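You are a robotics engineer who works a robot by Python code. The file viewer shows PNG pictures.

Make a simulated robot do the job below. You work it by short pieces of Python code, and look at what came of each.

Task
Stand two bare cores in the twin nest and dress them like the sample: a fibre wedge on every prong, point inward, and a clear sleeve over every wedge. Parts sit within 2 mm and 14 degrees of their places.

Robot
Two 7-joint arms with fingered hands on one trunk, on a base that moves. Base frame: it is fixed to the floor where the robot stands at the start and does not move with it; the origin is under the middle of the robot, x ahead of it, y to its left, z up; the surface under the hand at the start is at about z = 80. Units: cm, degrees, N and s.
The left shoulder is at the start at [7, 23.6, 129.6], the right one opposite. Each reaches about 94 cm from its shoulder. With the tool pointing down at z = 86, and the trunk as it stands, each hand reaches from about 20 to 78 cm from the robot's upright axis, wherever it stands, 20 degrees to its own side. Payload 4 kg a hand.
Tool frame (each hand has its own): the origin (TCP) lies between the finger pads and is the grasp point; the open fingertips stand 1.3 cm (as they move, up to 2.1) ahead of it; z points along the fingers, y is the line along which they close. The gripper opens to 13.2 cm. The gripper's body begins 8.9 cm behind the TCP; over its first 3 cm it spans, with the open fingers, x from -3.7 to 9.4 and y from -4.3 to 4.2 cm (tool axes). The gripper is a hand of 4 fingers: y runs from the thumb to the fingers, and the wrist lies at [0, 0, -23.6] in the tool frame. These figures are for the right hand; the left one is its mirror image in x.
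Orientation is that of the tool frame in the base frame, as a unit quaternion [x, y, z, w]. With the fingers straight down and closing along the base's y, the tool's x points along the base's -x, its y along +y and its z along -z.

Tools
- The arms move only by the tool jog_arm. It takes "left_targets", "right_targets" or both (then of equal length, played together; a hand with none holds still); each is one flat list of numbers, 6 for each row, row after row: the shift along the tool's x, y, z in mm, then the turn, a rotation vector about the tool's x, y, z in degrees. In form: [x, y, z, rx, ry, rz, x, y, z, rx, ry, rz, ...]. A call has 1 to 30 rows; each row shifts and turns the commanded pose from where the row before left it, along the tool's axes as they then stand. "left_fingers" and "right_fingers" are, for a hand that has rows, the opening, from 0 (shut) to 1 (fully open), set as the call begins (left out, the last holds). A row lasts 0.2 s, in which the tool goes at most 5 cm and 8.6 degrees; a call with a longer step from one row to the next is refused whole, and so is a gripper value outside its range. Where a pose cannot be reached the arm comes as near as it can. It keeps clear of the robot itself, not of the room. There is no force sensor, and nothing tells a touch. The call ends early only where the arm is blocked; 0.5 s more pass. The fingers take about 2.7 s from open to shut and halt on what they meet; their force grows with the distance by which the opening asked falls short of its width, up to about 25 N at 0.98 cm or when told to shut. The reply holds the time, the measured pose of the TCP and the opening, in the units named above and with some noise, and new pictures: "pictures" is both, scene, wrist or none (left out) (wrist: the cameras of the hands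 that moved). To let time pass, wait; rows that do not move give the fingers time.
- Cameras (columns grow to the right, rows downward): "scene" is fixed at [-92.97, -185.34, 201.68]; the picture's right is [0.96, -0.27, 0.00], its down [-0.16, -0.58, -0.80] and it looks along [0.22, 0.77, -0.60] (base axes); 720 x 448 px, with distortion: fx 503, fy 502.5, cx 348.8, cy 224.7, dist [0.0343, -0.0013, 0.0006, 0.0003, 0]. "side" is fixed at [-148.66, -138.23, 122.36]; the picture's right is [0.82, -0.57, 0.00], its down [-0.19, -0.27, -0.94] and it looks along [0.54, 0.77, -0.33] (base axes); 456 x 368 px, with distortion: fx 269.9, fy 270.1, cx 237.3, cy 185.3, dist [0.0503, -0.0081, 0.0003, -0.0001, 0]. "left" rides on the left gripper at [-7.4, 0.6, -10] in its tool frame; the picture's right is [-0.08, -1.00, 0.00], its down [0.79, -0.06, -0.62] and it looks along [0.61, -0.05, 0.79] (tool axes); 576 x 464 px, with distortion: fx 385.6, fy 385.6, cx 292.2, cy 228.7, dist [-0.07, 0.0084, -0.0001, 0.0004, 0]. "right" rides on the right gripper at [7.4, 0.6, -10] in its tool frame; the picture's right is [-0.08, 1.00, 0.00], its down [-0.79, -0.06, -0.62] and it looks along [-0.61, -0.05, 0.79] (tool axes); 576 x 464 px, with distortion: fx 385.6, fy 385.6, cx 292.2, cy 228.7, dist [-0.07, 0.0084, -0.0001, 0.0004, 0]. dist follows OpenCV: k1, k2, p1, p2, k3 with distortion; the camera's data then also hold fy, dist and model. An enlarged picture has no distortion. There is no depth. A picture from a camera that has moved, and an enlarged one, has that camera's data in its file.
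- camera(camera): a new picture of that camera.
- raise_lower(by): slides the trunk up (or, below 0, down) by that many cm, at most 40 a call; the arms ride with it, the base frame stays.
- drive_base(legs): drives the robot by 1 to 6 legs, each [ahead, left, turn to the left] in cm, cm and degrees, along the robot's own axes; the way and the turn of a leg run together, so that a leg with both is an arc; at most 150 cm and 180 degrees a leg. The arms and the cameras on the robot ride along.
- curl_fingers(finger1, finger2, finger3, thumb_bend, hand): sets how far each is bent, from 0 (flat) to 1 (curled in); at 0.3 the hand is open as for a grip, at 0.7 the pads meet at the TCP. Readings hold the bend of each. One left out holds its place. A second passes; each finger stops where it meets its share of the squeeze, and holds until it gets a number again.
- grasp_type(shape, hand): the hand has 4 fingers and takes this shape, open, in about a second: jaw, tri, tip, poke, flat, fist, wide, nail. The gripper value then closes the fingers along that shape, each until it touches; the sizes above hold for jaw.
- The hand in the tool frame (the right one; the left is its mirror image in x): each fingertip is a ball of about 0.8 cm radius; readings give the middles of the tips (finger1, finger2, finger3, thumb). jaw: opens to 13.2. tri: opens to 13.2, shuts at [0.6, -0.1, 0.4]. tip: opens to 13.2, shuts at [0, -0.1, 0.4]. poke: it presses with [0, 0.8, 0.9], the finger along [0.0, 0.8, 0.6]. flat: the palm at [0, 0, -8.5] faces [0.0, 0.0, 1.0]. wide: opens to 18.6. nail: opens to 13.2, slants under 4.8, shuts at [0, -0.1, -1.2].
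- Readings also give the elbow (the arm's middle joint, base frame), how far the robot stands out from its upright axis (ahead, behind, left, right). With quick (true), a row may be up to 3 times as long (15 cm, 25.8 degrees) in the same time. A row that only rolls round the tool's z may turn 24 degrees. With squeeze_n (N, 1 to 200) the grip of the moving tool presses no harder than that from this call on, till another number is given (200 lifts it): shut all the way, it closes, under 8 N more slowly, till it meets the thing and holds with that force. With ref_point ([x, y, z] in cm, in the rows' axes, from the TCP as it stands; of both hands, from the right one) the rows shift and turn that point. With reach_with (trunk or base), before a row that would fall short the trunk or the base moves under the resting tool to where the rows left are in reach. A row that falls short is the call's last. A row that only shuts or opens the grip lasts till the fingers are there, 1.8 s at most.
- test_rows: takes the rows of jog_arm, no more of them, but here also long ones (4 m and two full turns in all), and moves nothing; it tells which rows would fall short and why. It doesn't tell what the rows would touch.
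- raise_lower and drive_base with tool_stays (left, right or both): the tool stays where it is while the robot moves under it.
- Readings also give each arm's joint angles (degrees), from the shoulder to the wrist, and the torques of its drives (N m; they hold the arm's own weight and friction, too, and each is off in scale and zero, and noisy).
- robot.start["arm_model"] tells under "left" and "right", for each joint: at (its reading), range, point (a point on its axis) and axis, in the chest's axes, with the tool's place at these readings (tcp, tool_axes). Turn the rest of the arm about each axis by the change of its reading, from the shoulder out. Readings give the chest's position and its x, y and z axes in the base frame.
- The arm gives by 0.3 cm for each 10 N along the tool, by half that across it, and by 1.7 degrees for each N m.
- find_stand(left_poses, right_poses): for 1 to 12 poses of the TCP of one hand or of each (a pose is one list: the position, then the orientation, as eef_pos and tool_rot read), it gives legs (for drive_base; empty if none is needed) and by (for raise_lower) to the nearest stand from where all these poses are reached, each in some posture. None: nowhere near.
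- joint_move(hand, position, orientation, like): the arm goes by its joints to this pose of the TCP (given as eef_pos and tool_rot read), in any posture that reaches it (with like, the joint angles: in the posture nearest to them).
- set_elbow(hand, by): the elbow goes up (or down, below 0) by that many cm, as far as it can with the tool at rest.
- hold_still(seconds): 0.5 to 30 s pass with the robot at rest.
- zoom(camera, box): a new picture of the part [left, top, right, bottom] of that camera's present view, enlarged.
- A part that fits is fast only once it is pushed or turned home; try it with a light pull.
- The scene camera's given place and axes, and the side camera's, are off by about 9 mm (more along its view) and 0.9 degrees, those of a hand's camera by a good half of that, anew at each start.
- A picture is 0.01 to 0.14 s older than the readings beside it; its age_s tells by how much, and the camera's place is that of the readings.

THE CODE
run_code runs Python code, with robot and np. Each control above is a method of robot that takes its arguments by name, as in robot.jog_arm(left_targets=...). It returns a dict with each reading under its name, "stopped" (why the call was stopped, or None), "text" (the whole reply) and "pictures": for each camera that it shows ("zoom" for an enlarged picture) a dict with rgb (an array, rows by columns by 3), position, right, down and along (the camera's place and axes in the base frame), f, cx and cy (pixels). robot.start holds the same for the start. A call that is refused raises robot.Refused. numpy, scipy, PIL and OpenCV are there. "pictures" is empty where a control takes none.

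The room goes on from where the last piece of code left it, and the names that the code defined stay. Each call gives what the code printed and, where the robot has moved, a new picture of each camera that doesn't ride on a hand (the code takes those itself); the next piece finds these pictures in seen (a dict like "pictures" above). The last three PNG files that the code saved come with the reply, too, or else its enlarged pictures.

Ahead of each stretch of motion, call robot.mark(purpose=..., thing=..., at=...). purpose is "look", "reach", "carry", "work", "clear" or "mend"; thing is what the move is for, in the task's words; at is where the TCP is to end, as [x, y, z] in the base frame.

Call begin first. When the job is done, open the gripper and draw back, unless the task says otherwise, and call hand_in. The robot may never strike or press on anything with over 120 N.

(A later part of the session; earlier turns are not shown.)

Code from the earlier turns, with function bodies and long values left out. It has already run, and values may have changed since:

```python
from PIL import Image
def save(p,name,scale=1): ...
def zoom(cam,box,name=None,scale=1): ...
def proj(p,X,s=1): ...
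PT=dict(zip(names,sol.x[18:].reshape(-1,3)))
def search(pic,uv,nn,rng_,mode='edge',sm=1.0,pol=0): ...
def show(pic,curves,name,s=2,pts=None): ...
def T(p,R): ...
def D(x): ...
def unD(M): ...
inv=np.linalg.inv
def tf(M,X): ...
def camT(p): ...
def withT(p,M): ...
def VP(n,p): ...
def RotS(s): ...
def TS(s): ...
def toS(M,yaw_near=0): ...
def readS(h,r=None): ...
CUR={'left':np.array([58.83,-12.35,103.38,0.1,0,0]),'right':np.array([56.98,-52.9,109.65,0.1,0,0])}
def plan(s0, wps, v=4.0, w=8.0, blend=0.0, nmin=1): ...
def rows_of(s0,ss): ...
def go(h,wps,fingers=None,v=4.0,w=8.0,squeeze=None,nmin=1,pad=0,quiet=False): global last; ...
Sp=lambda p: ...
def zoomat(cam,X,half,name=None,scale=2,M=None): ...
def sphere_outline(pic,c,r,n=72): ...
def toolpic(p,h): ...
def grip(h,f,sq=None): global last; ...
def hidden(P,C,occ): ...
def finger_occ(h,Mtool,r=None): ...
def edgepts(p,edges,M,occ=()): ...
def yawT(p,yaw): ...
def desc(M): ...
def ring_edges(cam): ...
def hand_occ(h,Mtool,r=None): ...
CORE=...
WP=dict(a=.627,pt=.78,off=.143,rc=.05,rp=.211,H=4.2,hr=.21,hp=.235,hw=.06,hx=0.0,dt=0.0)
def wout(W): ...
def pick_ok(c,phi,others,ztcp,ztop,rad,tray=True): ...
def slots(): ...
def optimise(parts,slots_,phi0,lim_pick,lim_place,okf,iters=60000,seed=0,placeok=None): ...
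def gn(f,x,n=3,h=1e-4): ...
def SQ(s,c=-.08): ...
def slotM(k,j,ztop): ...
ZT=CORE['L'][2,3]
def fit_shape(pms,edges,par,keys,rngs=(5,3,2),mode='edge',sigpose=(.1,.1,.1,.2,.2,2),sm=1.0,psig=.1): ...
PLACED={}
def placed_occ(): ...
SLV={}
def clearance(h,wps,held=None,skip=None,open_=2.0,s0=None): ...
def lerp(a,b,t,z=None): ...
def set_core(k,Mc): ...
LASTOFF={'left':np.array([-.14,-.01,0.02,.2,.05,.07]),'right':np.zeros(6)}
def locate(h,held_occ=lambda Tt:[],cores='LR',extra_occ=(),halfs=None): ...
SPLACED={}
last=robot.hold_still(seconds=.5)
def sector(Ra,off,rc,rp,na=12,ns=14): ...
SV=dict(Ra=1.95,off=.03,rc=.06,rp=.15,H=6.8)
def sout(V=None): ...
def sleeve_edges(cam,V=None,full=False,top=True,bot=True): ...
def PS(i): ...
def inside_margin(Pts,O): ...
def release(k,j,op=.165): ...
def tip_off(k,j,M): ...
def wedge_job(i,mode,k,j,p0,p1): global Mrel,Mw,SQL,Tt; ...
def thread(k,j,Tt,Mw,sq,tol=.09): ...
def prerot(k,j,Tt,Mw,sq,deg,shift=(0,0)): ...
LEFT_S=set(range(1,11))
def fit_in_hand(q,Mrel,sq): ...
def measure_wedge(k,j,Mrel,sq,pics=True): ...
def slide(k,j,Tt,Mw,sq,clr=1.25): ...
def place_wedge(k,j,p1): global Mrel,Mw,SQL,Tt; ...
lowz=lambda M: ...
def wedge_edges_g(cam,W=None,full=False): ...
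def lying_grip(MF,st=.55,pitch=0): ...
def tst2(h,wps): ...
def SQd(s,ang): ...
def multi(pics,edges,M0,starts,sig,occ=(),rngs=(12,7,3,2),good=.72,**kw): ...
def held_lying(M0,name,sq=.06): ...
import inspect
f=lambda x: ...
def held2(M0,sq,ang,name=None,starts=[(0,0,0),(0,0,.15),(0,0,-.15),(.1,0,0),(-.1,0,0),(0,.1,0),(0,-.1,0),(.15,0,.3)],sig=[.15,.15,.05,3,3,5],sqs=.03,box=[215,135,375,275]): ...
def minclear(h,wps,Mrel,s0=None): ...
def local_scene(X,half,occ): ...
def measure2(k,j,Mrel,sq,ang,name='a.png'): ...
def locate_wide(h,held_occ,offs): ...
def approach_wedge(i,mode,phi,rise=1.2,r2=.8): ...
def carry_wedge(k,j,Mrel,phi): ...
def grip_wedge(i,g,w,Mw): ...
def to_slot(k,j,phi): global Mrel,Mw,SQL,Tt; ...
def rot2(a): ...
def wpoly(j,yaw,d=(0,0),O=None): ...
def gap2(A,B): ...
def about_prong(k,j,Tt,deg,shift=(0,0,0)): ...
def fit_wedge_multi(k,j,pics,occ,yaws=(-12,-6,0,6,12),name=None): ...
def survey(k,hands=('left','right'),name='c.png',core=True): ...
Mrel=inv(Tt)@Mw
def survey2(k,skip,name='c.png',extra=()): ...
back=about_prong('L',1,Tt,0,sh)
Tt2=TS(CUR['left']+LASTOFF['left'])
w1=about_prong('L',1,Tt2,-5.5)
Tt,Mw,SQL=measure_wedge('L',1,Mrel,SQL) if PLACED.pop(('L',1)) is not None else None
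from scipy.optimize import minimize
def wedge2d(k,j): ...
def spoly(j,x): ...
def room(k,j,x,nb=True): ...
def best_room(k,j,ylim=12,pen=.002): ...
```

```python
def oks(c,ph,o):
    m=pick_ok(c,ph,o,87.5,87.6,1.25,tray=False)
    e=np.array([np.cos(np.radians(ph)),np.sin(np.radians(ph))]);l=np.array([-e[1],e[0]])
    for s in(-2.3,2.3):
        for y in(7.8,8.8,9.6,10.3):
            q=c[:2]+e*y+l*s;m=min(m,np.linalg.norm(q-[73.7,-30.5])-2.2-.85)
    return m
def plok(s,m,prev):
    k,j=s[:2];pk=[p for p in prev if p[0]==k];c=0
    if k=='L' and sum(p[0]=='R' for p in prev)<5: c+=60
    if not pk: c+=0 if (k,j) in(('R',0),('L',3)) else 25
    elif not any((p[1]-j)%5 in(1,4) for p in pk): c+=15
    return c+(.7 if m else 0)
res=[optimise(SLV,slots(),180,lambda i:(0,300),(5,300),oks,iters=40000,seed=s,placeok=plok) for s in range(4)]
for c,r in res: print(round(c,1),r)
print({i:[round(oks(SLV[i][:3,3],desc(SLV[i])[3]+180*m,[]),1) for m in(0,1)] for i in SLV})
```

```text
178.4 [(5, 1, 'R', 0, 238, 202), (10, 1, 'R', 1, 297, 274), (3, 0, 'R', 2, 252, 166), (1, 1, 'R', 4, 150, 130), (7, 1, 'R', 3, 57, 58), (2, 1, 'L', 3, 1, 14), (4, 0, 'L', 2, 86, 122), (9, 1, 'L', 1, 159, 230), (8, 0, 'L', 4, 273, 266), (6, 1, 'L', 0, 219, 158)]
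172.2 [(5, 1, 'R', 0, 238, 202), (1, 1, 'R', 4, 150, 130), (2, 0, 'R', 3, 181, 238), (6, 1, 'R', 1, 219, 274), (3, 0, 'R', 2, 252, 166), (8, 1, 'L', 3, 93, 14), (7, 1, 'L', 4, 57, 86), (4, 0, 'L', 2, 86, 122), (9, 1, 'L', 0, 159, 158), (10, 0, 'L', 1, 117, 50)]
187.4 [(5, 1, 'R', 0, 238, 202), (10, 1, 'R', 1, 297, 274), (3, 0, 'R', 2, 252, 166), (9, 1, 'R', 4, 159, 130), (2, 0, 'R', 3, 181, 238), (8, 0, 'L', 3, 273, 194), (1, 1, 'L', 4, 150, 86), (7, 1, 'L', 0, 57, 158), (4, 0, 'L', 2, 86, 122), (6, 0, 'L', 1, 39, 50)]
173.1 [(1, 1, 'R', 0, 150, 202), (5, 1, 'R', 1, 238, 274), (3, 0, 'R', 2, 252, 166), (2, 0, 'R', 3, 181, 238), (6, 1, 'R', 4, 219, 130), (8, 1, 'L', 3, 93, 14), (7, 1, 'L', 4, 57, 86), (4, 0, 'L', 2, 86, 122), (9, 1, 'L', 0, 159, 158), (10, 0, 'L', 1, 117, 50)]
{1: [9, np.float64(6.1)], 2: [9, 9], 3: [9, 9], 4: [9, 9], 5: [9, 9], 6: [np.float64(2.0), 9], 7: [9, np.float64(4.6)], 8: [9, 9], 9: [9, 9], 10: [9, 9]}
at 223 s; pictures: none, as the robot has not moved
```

```python
PLAN=res[3][1]
def go2(wl,wr,fl=None,fr=None,vl=4,vr=4,w=8,pad=0):
    global last
    sl=plan(CUR['left'],wl,vl,w);sr=plan(CUR['right'],wr,vr,w);n=max(len(sl),len(sr))
    sl=plan(CUR['left'],wl,vl,w,nmin=n) if len(sl)<n else sl;sr=plan(CUR['right'],wr,vr,w,nmin=n) if len(sr)<n else sr
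    sl+=[sl[-1]]*pad;sr+=[sr[-1]]*pad
    while sl:
        a,sl=sl[:30],sl[30:];b,sr=sr[:30],sr[30:];kw=dict(left_targets=rows_of(CUR['left'],a),right_targets=rows_of(CUR['right'],b))
        if fl is not None: kw['left_fingers']=float(fl)
        if fr is not None: kw['right_fingers']=float(fr)
        last=robot.jog_arm(**kw);fl=fr=None;CUR['left']=a[-1].copy();CUR['right']=b[-1].copy()
        if last['stopped']: print('STOPPED',last['text']);raise RuntimeError('stopped')
    for h in('left','right'): print(h,CUR[h].round(2),(readS(h)-CUR[h]).round(2),last[h+'_grip_width'],last[h+'_joint angles'],last['clock'])
def sleeve_grip_state(M,mode,phi_near,depth=.55,yc=-.06,roll=-4.5):
    al=desc(M)[3];ph=al+180*mode;ph+=360*np.round((phi_near-ph)/360);O=sout()
    mid=tf(M,[(O[:,0].max()+O[:,0].min())/2,0,-depth]);s=np.array([0,0,0,ph-90,roll,0.]);s[:3]=mid-RotS(s).apply([0,yc,.42]);return s
g=sleeve_grip_state(SLV[1],1,150);hv=g.copy();hv[2]+=2.4;print(g)
a=CUR['left'].copy();a[2]+=1.5;ob=np.array([43,-1.5,99,120,0,8.]);b=lerp(a,ob,.1,a[2]+2)
print(tst2('left',[a,b,ob]),clearance('left',[b,ob],s0=a))
r1=lerp(CUR['right'],hv,.85,93.5);r1[3:]=hv[3:]
print(tst2('right',[r1,hv]),clearance('right',[r1,hv]))
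```

```text
[ 55.27  -39.806  87.47   60.255  -4.5     0.   ]
left hand would fall short: row 3 (row 3: joint 4, 5 at its end (1 is at the shoulder); short by 3.0 cm and 23.0 degrees; the last pose is in reach with the trunk moved by 10.0 cm; with reach_with the robot looks for a place from which the rows are in reach) (np.float64(1.28), 'coreL', 1, [55.1, -17.0, 91.4, -40.6])
every row is in reach (np.float64(0.87), 's1', 1, [55.3, -39.8, 89.9, 60.3])
at 223 s; pictures: scene, side
```

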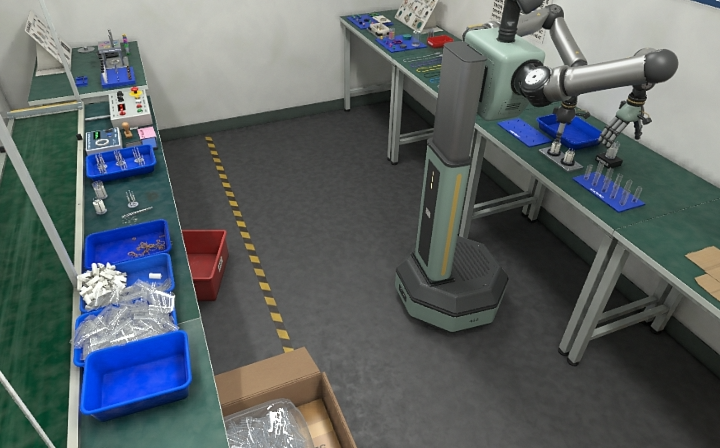

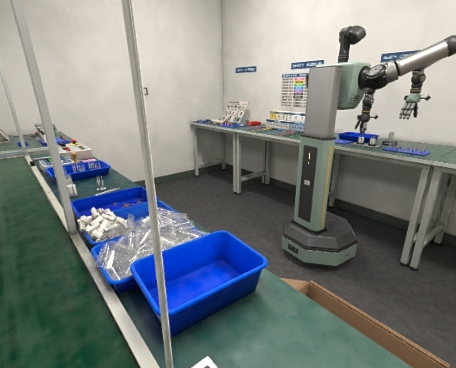

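```python
for be in(60,70,80,105,115,125):
    for z in(96,99):
        ob=np.array([55+24*np.cos(np.radians(be)),-22.4+24*np.sin(np.radians(be)),z,be,0,8.]);b=lerp(a,ob,.1,a[2]+2)
        print(be,z,ob[:2].round(1),tst2('left',[a,b,lerp(b,ob,.5),ob])[:110])
```

```text
60 96 [67.  -1.6] every row is in reach
60 99 [67.  -1.6] every row is in reach
70 96 [63.2  0.2] every row is in reach
70 99 [63.2  0.2] every row is in reach
80 96 [59.2  1.2] every row is in reach
80 99 [59.2  1.2] every row is in reach
105 96 [48.8  0.8] every row is in reach
105 99 [48.8  0.8] every row is in reach
115 96 [44.9 -0.6] every row is in reach
115 99 [44.9 -0.6] left hand would fall short: row 4 (row 4: joint 4, 5 at its end (1 is at the shoulder); short by 1.0 cm and 7.
125 96 [41.2 -2.7] left hand would fall short: row 4 (row 4: joint 4, 5 at its end (1 is at the shoulder); short by 3.1 cm and 25
125 99 [41.2 -2.7] left hand would fall short: row 4 (row 4: joint 4, 5 at its end (1 is at the shoulder); short by 3.8 cm and 30
at 223 s; pictures: scene, side
```

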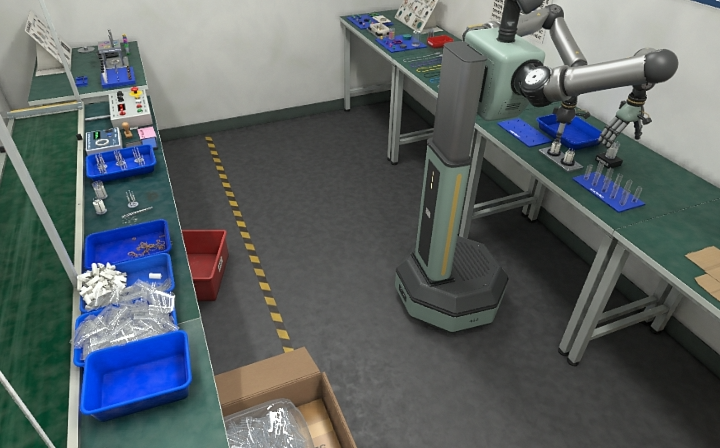

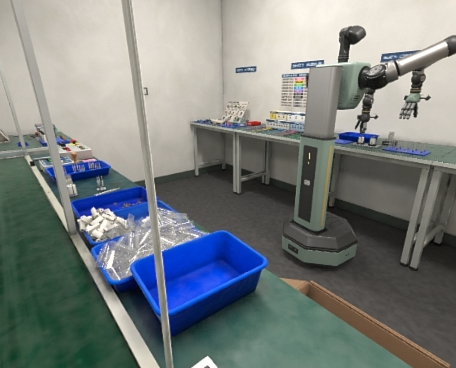

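```python
be=68;ob=np.array([55+24*np.cos(np.radians(be)),-22.4+24*np.sin(np.radians(be)),97,be,0,8.]);b=lerp(a,ob,.1,a[2]+2)
robot.mark(purpose='reach',thing='clear sleeve',at=[float(x) for x in g[:3]])
last=robot.grasp_type(shape='tip',hand='right')
go2([a,b,ob],[r1,hv],fr=.21,vl=[1,2.5,4],vr=[3,1.5],pad=1)
print(last['right_fingertips'])
p=robot.camera(camera='right')['pictures']['right'];save(p,'a.png',1.3)
zR=zoom('right',[205,120,385,300],'b.png',1.5)
p=robot.camera(camera='left')['pictures']['left'];save(p,'c.png',1.3)
```

```text
left [63.99 -0.15 97.   68.    0.    8.  ] [ 0.23  0.26 -0.15  0.18 -0.12 -0.05] 2.25 [102.0, 40.2, -109.7, 99.1, -72.1, 13.5, -52.9] 227.7
right [ 55.27 -39.81  89.87  60.26  -4.5    0.  ] [-0.11  0.12  0.14  0.06  0.02  0.18] 2.87 [104.2, 40.0, -124.8, 115.2, -61.6, 3.6, 11.6] 227.7
[[2.29, 10.23, -1.21], [0.01, 2.22, 0.5], [-2.26, 10.18, -1.13], [0.03, -2.4, 0.29]]
at 228 s; pictures: scene, side, a.png, b.png, c.png
```

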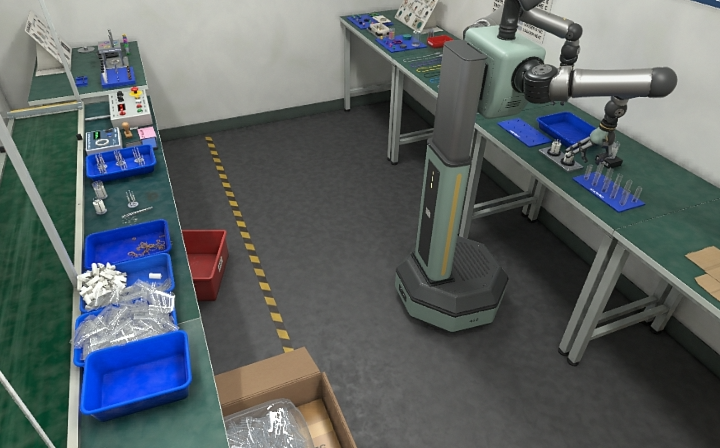

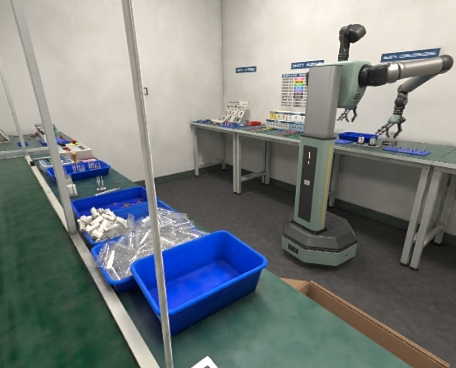

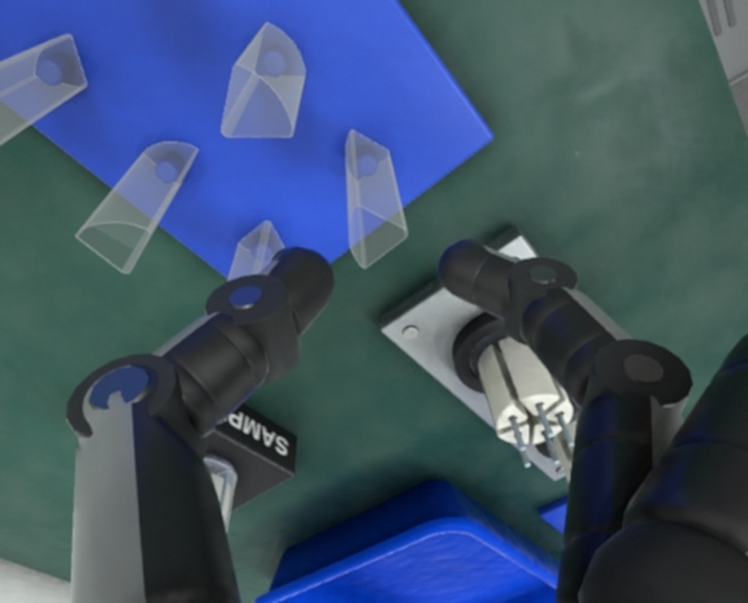

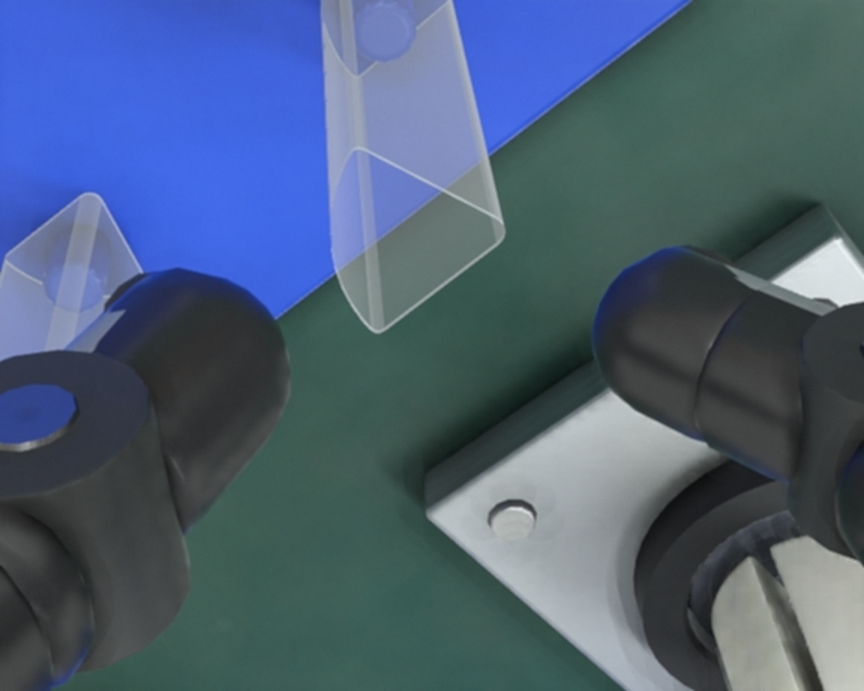

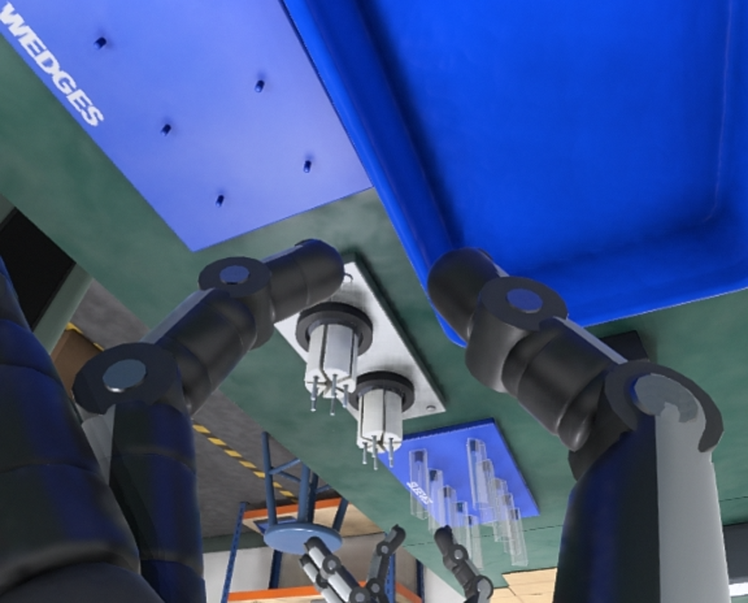

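```python
def tipmean(h,n=6):
    F=[np.array(robot.camera(camera=h)[h+'_fingertips']) for _ in range(n)];return np.mean(F,0),np.std(F,0)
try:
    FR,sd=tipmean('right');FL,_=tipmean('left');print(FR,sd)
except Exception as e:
    print('no readings',e);FR=np.array(last['right_fingertips']);FL=np.array(last['left_fingertips'])
q=toolpic(zR,'right');zL=zoom('left',[205,120,385,300]);ql=toolpic(zL,'left')
a_=show(q,[sphere_outline(q,FR[i],.8) for i in(1,3)],None,1.4);b_=show(ql,[sphere_outline(ql,FL[i],.8) for i in(1,3)],None,1.4)
Image.fromarray(np.hstack([a_,b_])).save('a.png')
```

```text
no readings 'right_fingertips'
at 228 s; pictures: a.png
```

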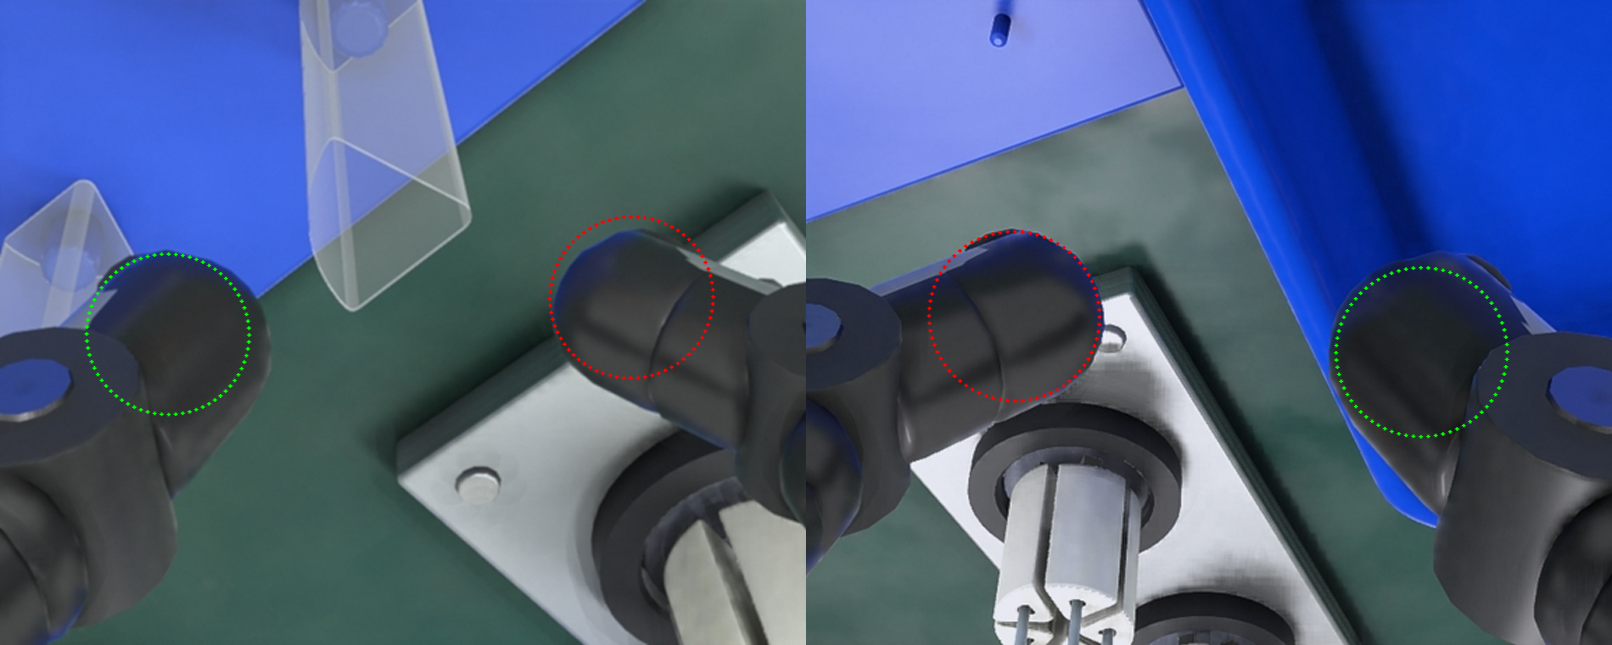

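```python
LASTOFF['left']=np.array([.1,.2,0,0,0,0.]);LASTOFF['right']=np.array([0,0,0,0,0,0.])
nl,Tl=locate_wide('left',lambda Tt:[],[(x,y,0) for x in(-.25,0,.25) for y in(-.25,0,.25)])
nl,Tl=locate('left')
nr,Tr=locate_wide('right',lambda Tt:[],[(x,y,0) for x in(-.2,0,.2) for y in(-.2,0,.2)])
X=np.array([55.3,-39.8,87.5])
pl=VP(nl,zoomat('left',X,48));ps=Sp(zoomat('scene',X,30));pr=VP(nr,zoom('right',[215,80,375,280]))
F=tf(Tr,FR)
ims=[show(p,[sphere_outline(p,F[1],.8),sphere_outline(p,F[3],.8),edgepts(p,sleeve_edges,SLV[1])],None,1.4)[:620] for p in(pl,ps,pr)]
Image.fromarray(np.hstack(ims)).save('b.png')
```

```text
L146 {'med': 0.18, 'inl': 0.64, 'n': 454, 'per': [0.7, 0.58], 'sq': 0.0} [-0.16  0.05 -0.02  0.14 -0.14 -0.07] [0.64, 0.63, 0.3, 0.16, 0.64, 0.64, 0.12, 0.15, 0.16]
L147 fit 0.57 433 tool-cmd [-0.16  0.05 -0.02  0.13 -0.12 -0.07]
R148 {'med': 0.25, 'inl': 0.62, 'n': 194, 'per': [0.65, 0.6], 'sq': -0.0} [-0.08 -0.04  0.03 -0.    0.22  0.1 ] [0.56, 0.62, 0.17, 0.6, 0.61, 0.45, 0.27, 0.23, 0.16]
at 228 s; pictures: a.png
```

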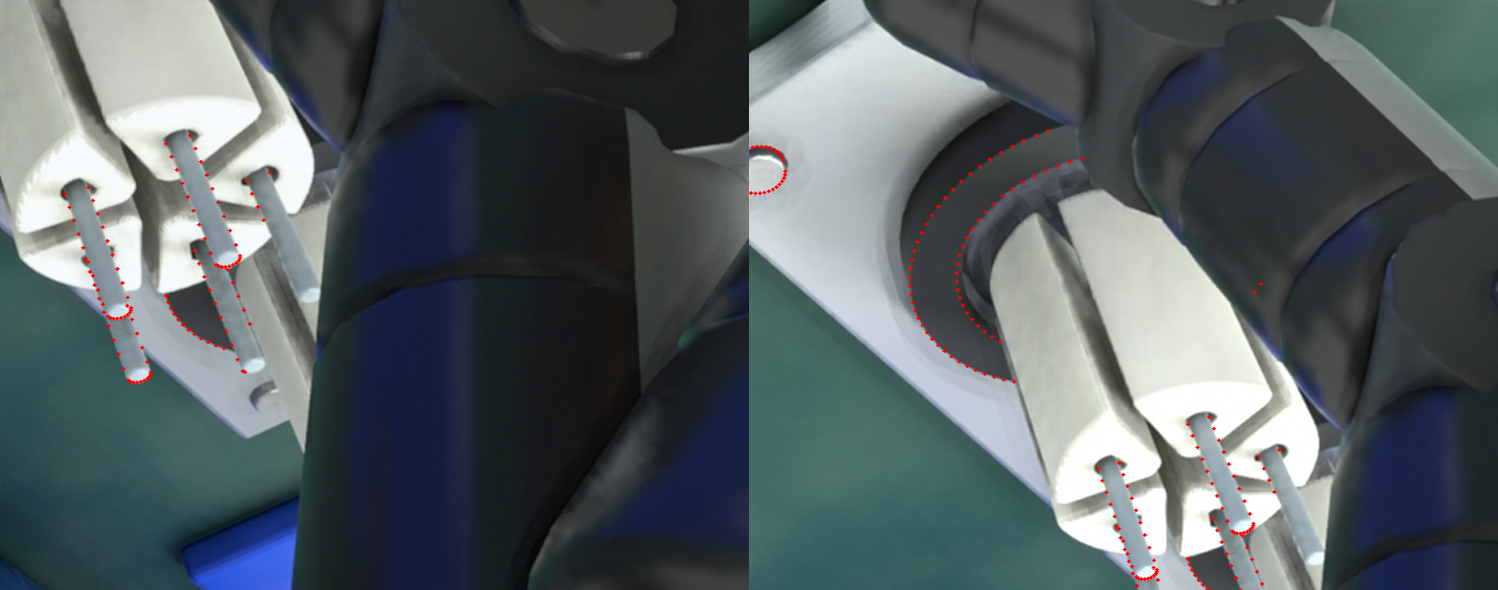

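```python
Image.fromarray(ims[0]).save('a.png');Image.fromarray(ims[1]).save('b.png');Image.fromarray(ims[2]).save('c.png')
```

```text
at 228 s; pictures: a.png, b.png, c.png
```

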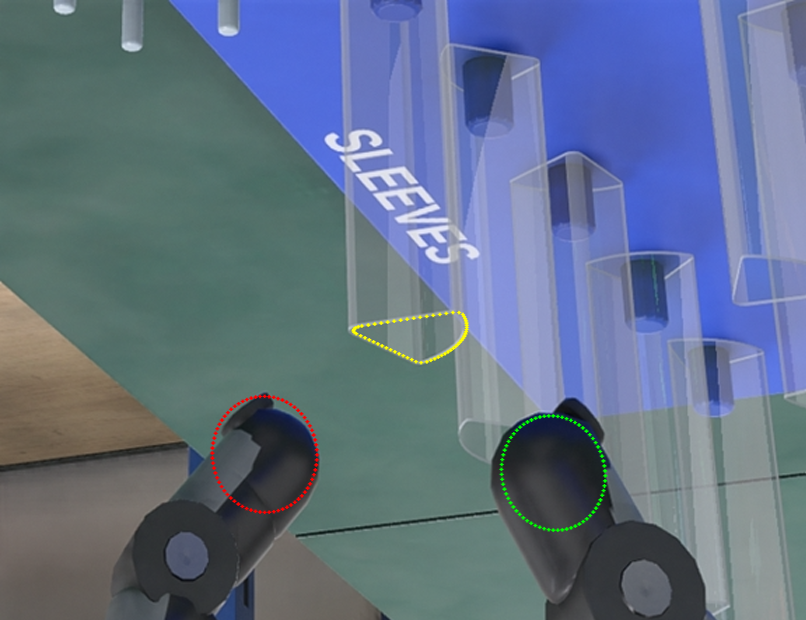

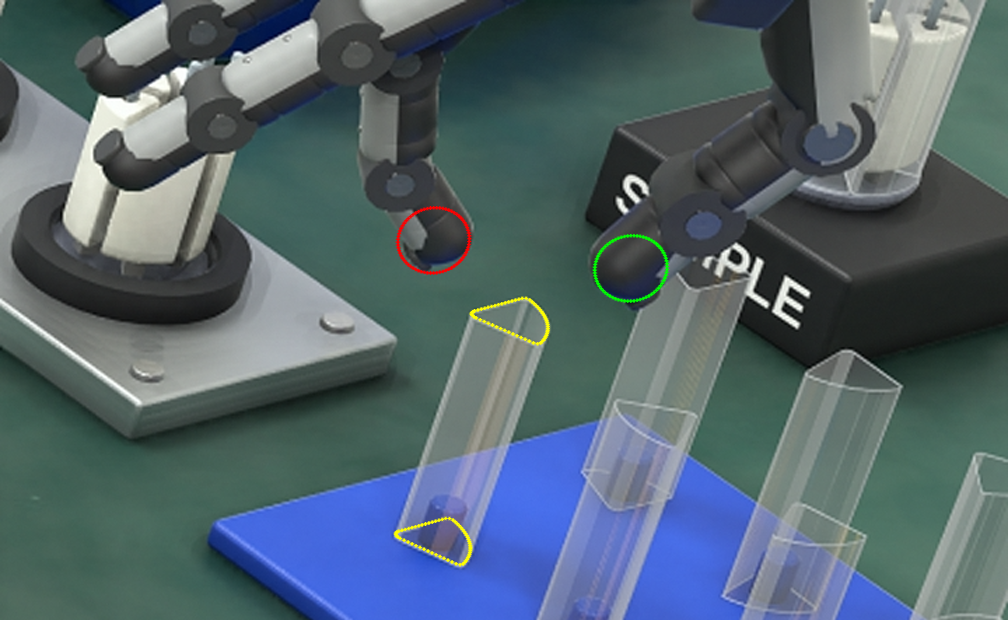

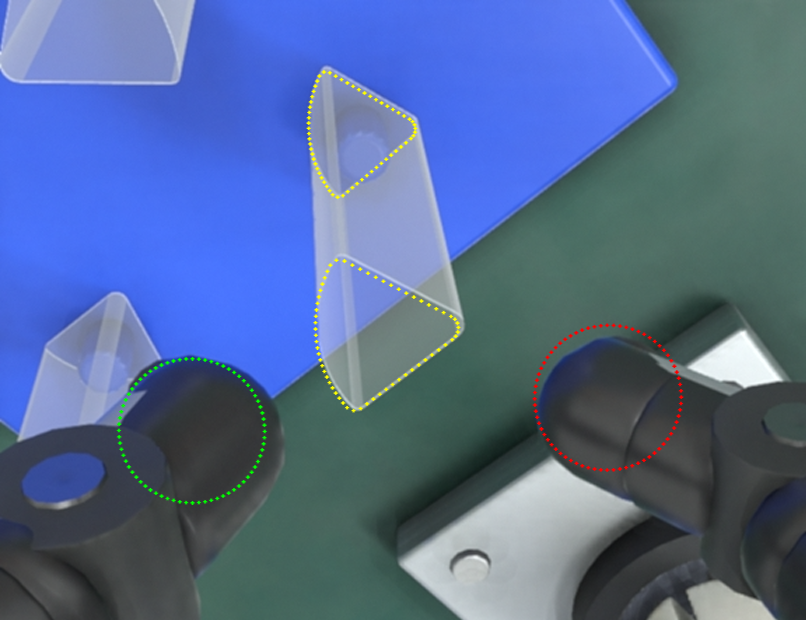

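```python
def sil_edges(cam,V=None,full=False,m=16):
    V=V or SV;O=sector(V['Ra'],V['off'],V['rc'],V['rp']);d=cam[:2]-O;ang=np.arctan2(d[:,0]*cam[1]-d[:,1]*cam[0],d@cam[:2]);P=[]
    for i in(ang.argmin(),ang.argmax()): P.append(np.c_[np.tile(O[i],(m,1)),np.linspace(-.3,-V['H']+.3,m)])
    P=np.vstack(P);return P,np.tile([0,0,1.],(len(P),1))
def fit_multi(items,M,sig,rngs=(10,5,2.5,2),Mp=None,sq=0,sqs=1e-4,extra=None,tol=.8):
    """items: (pic,edges,mode,thr,weight,occ)"""
    Mp=M.copy() if Mp is None else Mp;sig=np.r_[sig,sqs];x=np.r_[unD(inv(Mp)@M),0];MM=lambda x:Mp@D(x)@SQ(sq+x[6],0)
    for rg in rngs:
        Mc=MM(x);ms=[]
        for p,edges,mode,thr,wt,occ in items:
            C=np.array(p['position']);P,t=edges(tf(inv(Mc),C));Pw=tf(Mc,P);k=~hidden(Pw,C,occ);uv=proj(p,Pw);H,W_=p['rgb'].shape[:2]
            k&=(uv[:,0]>4)&(uv[:,0]<W_-5)&(uv[:,1]>4)&(uv[:,1]<H-5)
            if k.sum()<2: ms.append((p,P[:0],uv[:0],uv[:0],1e-9,wt));continue
            P,t,uv=P[k],t[k],uv[k];tt=proj(p,tf(Mc,P+t*1e-3))-uv;tt/=np.linalg.norm(tt,axis=1)[:,None]+1e-12;nn=np.c_[tt[:,1],-tt[:,0]]
            m,s=search(p,uv,nn,max(rg*p.get('rs',1),1.5),mode,p.get('sm',1.));ok=s>thr;ms.append((p,P[ok],m[ok],nn[ok],len(P),wt))
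        raw=lambda x:np.concatenate([((proj(p,tf(MM(x),P))-m)*nn).sum(1) if len(P) else np.zeros(0) for p,P,m,nn,_,w in ms]);ww=np.concatenate([np.full(len(m[1]),m[5]) for m in ms])
        for c in(rg,rg/2.5,rg/5,rg/5):
            r=raw(x);w=ww/np.sqrt(1+(r/max(c,.5))**2)
            x,J=gn(lambda x:np.r_[raw(x)*w,x/sig*.5,extra(Mp@D(x)) if extra else []],x,2)
    r=raw(x);per=[];i=0;tot=0
    for m in ms: n=len(m[1]);g_=(np.abs(r[i:i+n])<tol).sum();per.append((round(float(g_/m[4]),2),int(m[4])));i+=n;tot+=g_
    return Mp@D(x),dict(inl=round(float(tot/sum(m[4] for m in ms)),2),per=per,sq=round(float(sq+x[6]),3))
def sitems(p,occ,wt=1,top=True,bot=True,sil=.6):
    o=[]
    if top: o.append((p,lambda c:sleeve_edges(c,bot=False),'ridge',.5,wt,occ))
    if bot: o.append((p,lambda c:sleeve_edges(c,top=False),'ridge',.5,wt,occ))
    if sil: o.append((p,sil_edges,'edge',.8,wt*sil,occ))
    return o
fo=hand_occ('right',Tr);pms=[];ims=[]
for i in(1,2,7,3):
    p=VP(nr,zoomat('right',tf(SLV[i],[0,0,-2.6]),72));p['sm']=1.3
    M,info=fit_multi(sitems(p,fo,sil=0),SLV[i],[.2,.2,.03,.1,.1,4]);print(i,(desc(M)-desc(SLV[i])).round(2),info)
    pms.append(([p],M,fo));ims.append(show(p,[edgepts(p,sleeve_edges,M,fo)],None,1.2)[:550])
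Image.fromarray(np.hstack(ims[:2])).save('a.png');Image.fromarray(np.hstack(ims[2:])).save('b.png')
src=inspect.getsource(fit_shape).replace('k&=s>1.5','k&=s>.5').replace('def fit_shape','def fit_shape2');exec(src)
print(fit_shape2(pms,lambda c,V:sleeve_edges(c,V,True),SV,['Ra','off','rc','rp','H'],mode='ridge',sigpose=(.1,.1,.03,.05,.05,2)))
```

```text
1 [-0.09 -0.07  0.11  0.14 -0.16 -0.08] {'inl': 0.76, 'per': [(0.82, 62), (0.69, 62)], 'sq': -0.0}
2 [ -0.1   -0.03   0.16 359.43  -0.27   0.07] {'inl': 0.83, 'per': [(0.9, 62), (0.76, 62)], 'sq': -0.0}
7 [-0.12 -0.05  0.11 -0.09 -0.29  0.08] {'inl': 0.64, 'per': [(0.68, 62), (0.6, 62)], 'sq': -0.0}
3 [0. 0. 0. 0. 0. 0.] {'inl': 0.0, 'per': [(0.0, 0), (0.0, 0)], 'sq': 0.0}
med 0.10202973091937372 [[0.06, -0.0, 0.0, -0.01, -0.01, 0.06], [0.05, -0.0, -0.02, 0.0, -0.03, 0.03], [0.06, -0.01, 0.01, -0.01, 0.0, -0.11], [0.0, 0.0, 0.0, 0.0, 0.0, 0.0]]
{'Ra': 1.9564, 'off': 0.0207, 'rc': 0.105, 'rp': 0.1912, 'H': 6.5189}
at 228 s; pictures: a.png, b.png
```

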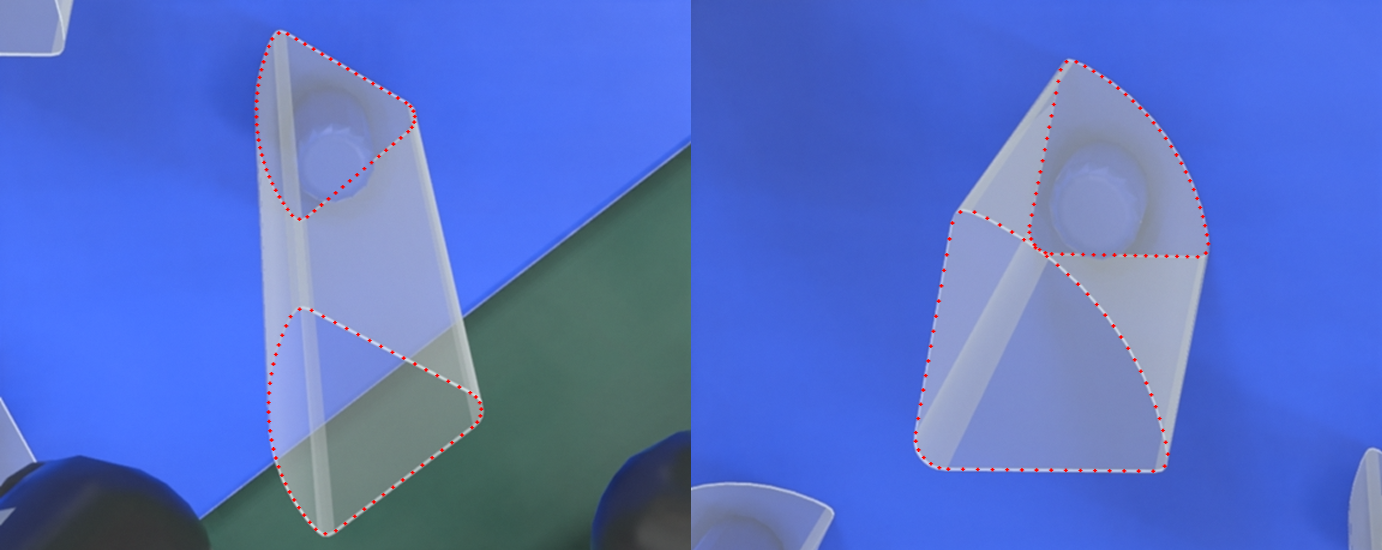

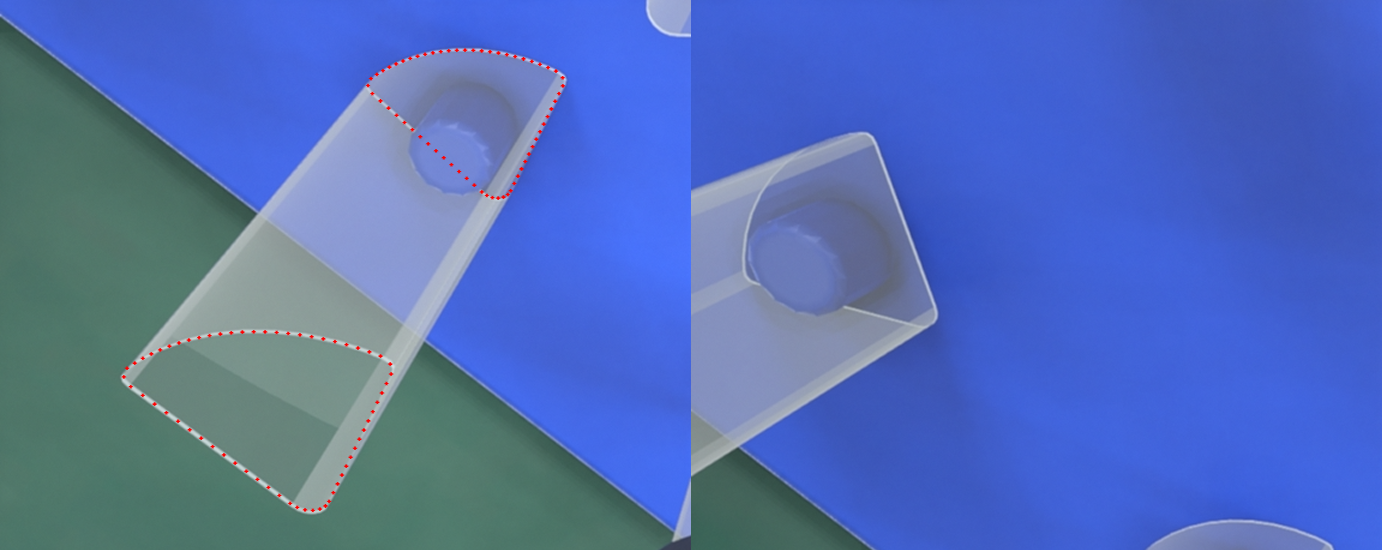

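```python
SV0=dict(SV);SV=dict(Ra=1.965,off=.018,rc=.105,rp=.191,H=6.56)
ps,off,i_=local_scene(np.array([55.3,-33.5,84]),36,placed_occ()+hand_occ('right',Tr));print('scene off',off,i_)
Gs=T(-off,np.eye(3))
pms=[];ims=[]
for i in(1,2):
    c=tf(SLV[i],[0,0,-3])
    p=VP(nr,zoomat('right',c,72));p['sm']=1.3
    pl=VP(nl,zoomat('left',c,52));pl['sm']=1.0
    q=Sp(zoomat('scene',c,30));q=withT(q,Gs@camT(q));q['sm']=1.5
    M,info=fit_multi(sitems(p,fo,sil=0)+sitems(pl,fo,sil=0)+sitems(q,fo,.6,sil=0),SLV[i]@T([.055,0,0],np.eye(3)),[.2,.2,.2,.1,.1,4],rngs=(8,5,3,2));print(i,desc(M),info)
    pms.append(([p,pl,q],M,fo));ims.append(np.hstack([show(u,[edgepts(u,sleeve_edges,M,fo)],None,1)[:450] for u in(p,pl,q)]))
Image.fromarray(np.vstack(ims)).save('a.png')
print(fit_shape2(pms,lambda c,V:sleeve_edges(c,V,True),SV,['Ra','off','rc','rp','H'],mode='ridge',sigpose=(.1,.1,.2,.05,.05,2)))
```

```text
scene off [-0.176 -0.232  0.151] {'med': 0.13, 'inl': 0.61, 'n': 224, 'per': [0.61], 'sq': 0.0}
1 [ 55.302 -39.866  87.585 -29.584  -0.132   0.02 ] {'inl': 0.7, 'per': [(0.88, 59), (0.71, 62), (0.79, 62), (0.66, 62), (0.81, 62), (0.39, 62)], 'sq': -0.0}
2 [ 55.79  -44.839  87.595 179.94   -0.174   0.088] {'inl': 0.7, 'per': [(0.89, 62), (0.84, 62), (0.79, 33), (0.69, 62), (0.6, 62), (0.42, 62)], 'sq': -0.0}
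med 0.18784514188273982 [[-0.01, 0.0, -0.01, -0.05, 0.02, 0.03], [-0.02, -0.0, -0.01, 0.03, -0.04, 0.04]]
{'Ra': 1.9792, 'off': 0.0231, 'rc': 0.1164, 'rp': 0.2018, 'H': 6.536}
at 228 s; pictures: a.png
```

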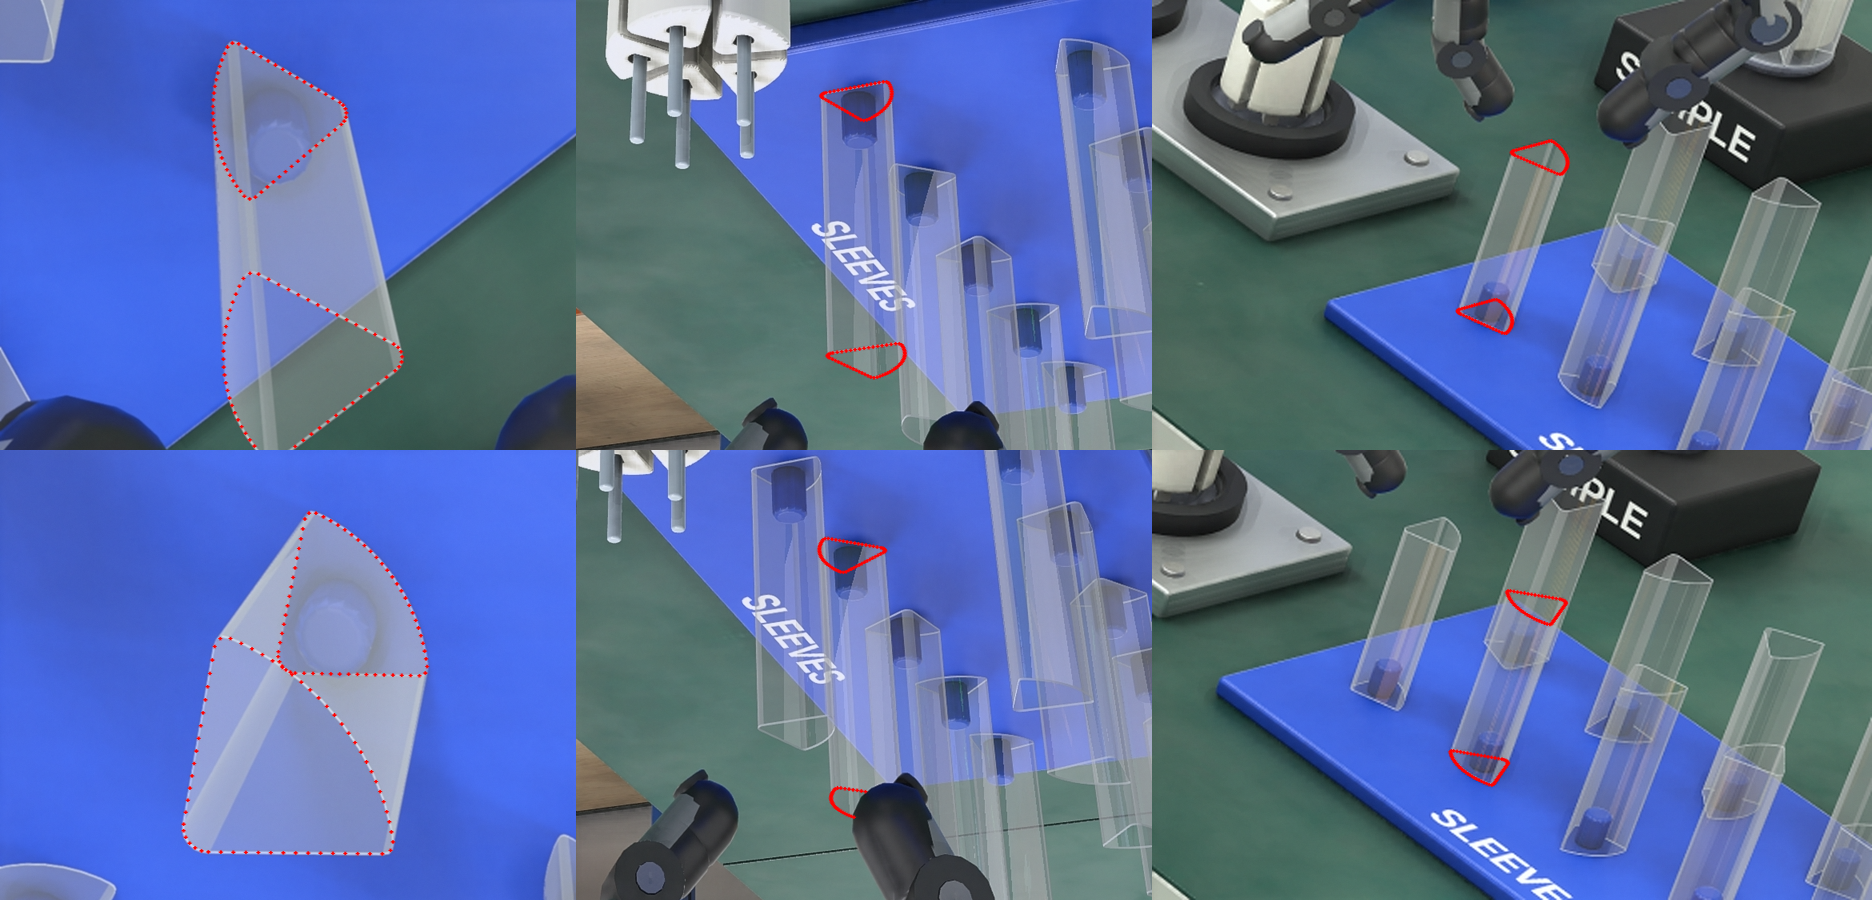

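```python
SV=dict(Ra=1.979,off=.023,rc=.116,rp=.2,H=6.536)
for i in SLV: SLV[i]=yawT(tf(SLV[i],[.045,0,0])*[1,1,0]+[0,0,87.585],desc(SLV[i])[3])
P,t=ring_edges(None); print(np.unique(np.c_[np.linalg.norm(P[:,:2],axis=1),P[:,2]].round(3),axis=0))
for k in'LR': print(k,desc(CORE[k]),(CORE[k][:3,3]-PT['r'+k]).round(3))
zoomat('scene',[73.7,-30.5,86.5],22,'a.png',1.3)
zoomat('left',CORE['L'][:3,3]+[0,0,-4.5],48,'b.png',1.6)
```

```text
[[2.159 0.   ]
 [2.885 0.   ]]
L [ 54.401 -17.896  88.188 -21.948   0.     -0.   ] [0.043 0.015 5.88 ]
R [ 55.188 -26.776  88.188  22.06    0.      0.   ] [-0.052  0.077  5.875]
at 228 s; pictures: a.png, b.png
```

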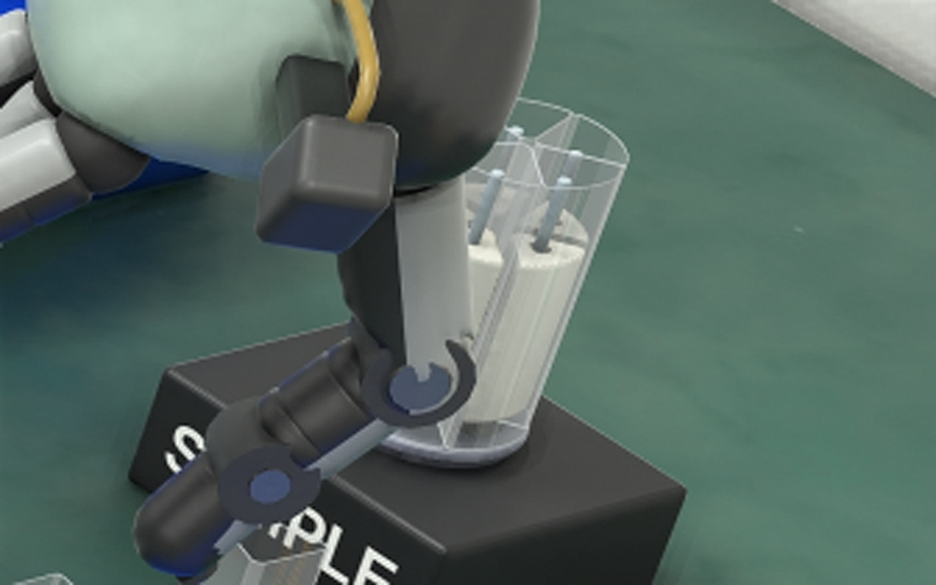

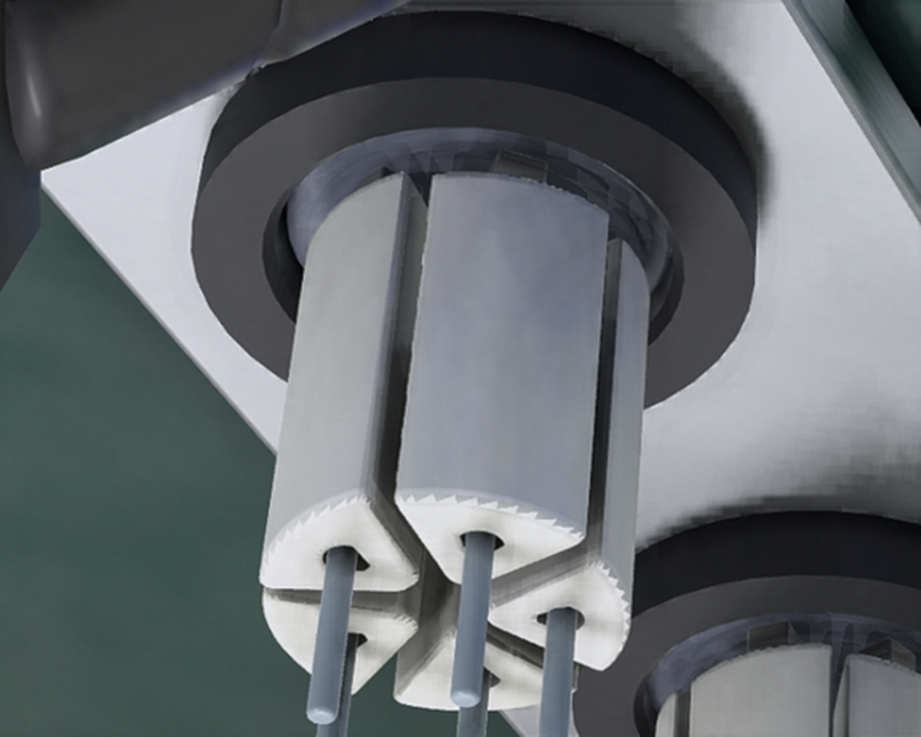

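```python
TIPOFF=np.array([.06,.06,-.08]);SDEP=.58;SQS=2.5;SOP=.21;HB=[200,70,380,290]
def sleeve_grip_state(M,mode,phi_near,depth=None,roll=-4.5):
    depth=depth or SDEP;al=desc(M)[3];ph=al+180*mode;ph+=360*np.round((phi_near-ph)/360);O=sout()
    mid=tf(M,[(O[:,0].max()+O[:,0].min())/2,0,-depth]);s=np.array([0,0,0,ph-90,roll,0.]);s[:3]=mid-RotS(s).apply(np.array([0,-.08,.42])+TIPOFF);return s
def rocc(Mt=np.eye(4)): return finger_occ('right',Mt@T(TIPOFF,np.eye(3)))
def multi2(itemsf,M0,starts,sig,rngs=(12,7,3,2),good=.7,**kw):
    best=None
    for d in starts:
        d=np.r_[d,np.zeros(6-len(d))];piv=T([0,0,-SDEP],np.eye(3))
        M,info=fit_multi(itemsf,T(d[:3],np.eye(3))@M0@piv@D(np.r_[0,0,0,d[3:]])@inv(piv),sig,rngs=rngs,**kw)
        if best is None or info['inl']>best[1]['inl']: best=M,info
        if info['inl']>good: break
    return best
XY=[(0,0,0),(0,.15,0),(0,-.15,0),(.15,0,0),(-.15,0,0),(.15,.15,0),(-.15,-.15,0),(.15,-.15,0),(-.15,.15,0),(.3,0,0),(-.3,0,0)]
TI=[(0,0,0,a,b,0) for a,b in((1.5,0),(-1.5,0),(0,1.5),(0,-1.5),(0,3),(0,-3),(3,0),(-3,0),(1.5,3),(-1.5,3),(1.5,-3),(-1.5,-3),(0,4.5),(0,-4.5))]
def hand_pic():
    z=zoom('right',HB);q=toolpic(z,'right');q['sm']=1.3;return z,q
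def fit_sleeve_hand(q,Mrel,starts,sig,sq=0,sqs=1e-4,name=None,good=.68,rngs=(12,7,3,2)):
    M,info=multi2(sitems(q,rocc()),Mrel,starts,sig,sq=sq,sqs=sqs,good=good,rngs=rngs)
    if name: show(q,[edgepts(q,sleeve_edges,M@SQ(info['sq'],0),rocc()),edgepts(q,sil_edges,M@SQ(info['sq'],0),rocc())],name,1.4)
    return M,info
def grip_sleeve(i,g,w,Ms):
    w0=w.copy();w0[2]+=1.2
    cl=clearance('right',[w0,w],skip=('s',i),open_=2.3);print('clear',cl);assert cl[0]>.1
    go('right',[w0,w],v=.9,quiet=True,pad=1)
    Mrel=inv(TS(g))@Ms;z,q=hand_pic()
    M1,info=fit_sleeve_hand(q,Mrel,XY,(.3,.3,.15,.2,.2,3));d=M1[:3,3]-Mrel[:3,3];print('before closing',d.round(2),info)
    assert info['inl']>.45
    if abs(d[0])>.13 or abs(d[1])>.2 or abs(d[2])>.22:
        w=CUR['right'].copy();w[:3]+=RotS(w).apply(d*.85);go('right',[w],v=.3,quiet=True)
    else: Mrel=M1
    grip('right',0,SQS);z,q=hand_pic()
    M2,info=fit_sleeve_hand(q,Mrel,XY[:3]+TI,(.2,.2,.05,3,3,8),sq=.02,sqs=.03,name='b.png')
    print('in hand',unD(inv(Mrel)@M2).round(2),M2[:3,3].round(2),info,tf(inv(M2),np.array(last['right_fingertips'])[[1,3]]+TIPOFF).round(2).tolist())
    LEFT_S.discard(i);return M2,info
Ms=yawT([55.292,-39.861,87.585],-29.55);g=sleeve_grip_state(Ms,1,150)
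w=toS(TS(CUR['right'])@inv(Tr)@TS(g),CUR['right'][3]);w[4:]=CUR['right'][4:];print(w)
Mrel,info=grip_sleeve(1,g,w,Ms)
zoomat('left',tf(Ms,[0,0,-2]),52,'a.png',1.3)
```

```text
[ 55.342 -39.73   87.314  60.451  -4.5     0.   ]
clear (np.float64(1.37), 's6', 3, [55.3, -39.7, 87.3, 60.5])
before closing [-0.02 -0.04  0.01] {'inl': 0.77, 'per': [(0.84, 62), (0.69, 62), (0.78, 32)], 'sq': 0.0}
right width 1.42 tips [-0.09, 1.4, 0.58] [0.02, -1.82, 0.38] None t 230.5
in hand [-0.01 -0.02  0.06  0.45  0.52 -1.3 ] [ 0.06 -0.08 -0.29] {'inl': 0.79, 'per': [(0.9, 62), (0.65, 62), (0.85, 27)], 'sq': -0.001} [[-1.59, 0.05, -0.68], [1.64, 0.0, -0.7]]
at 231 s; pictures: scene, side, b.png, a.png
```

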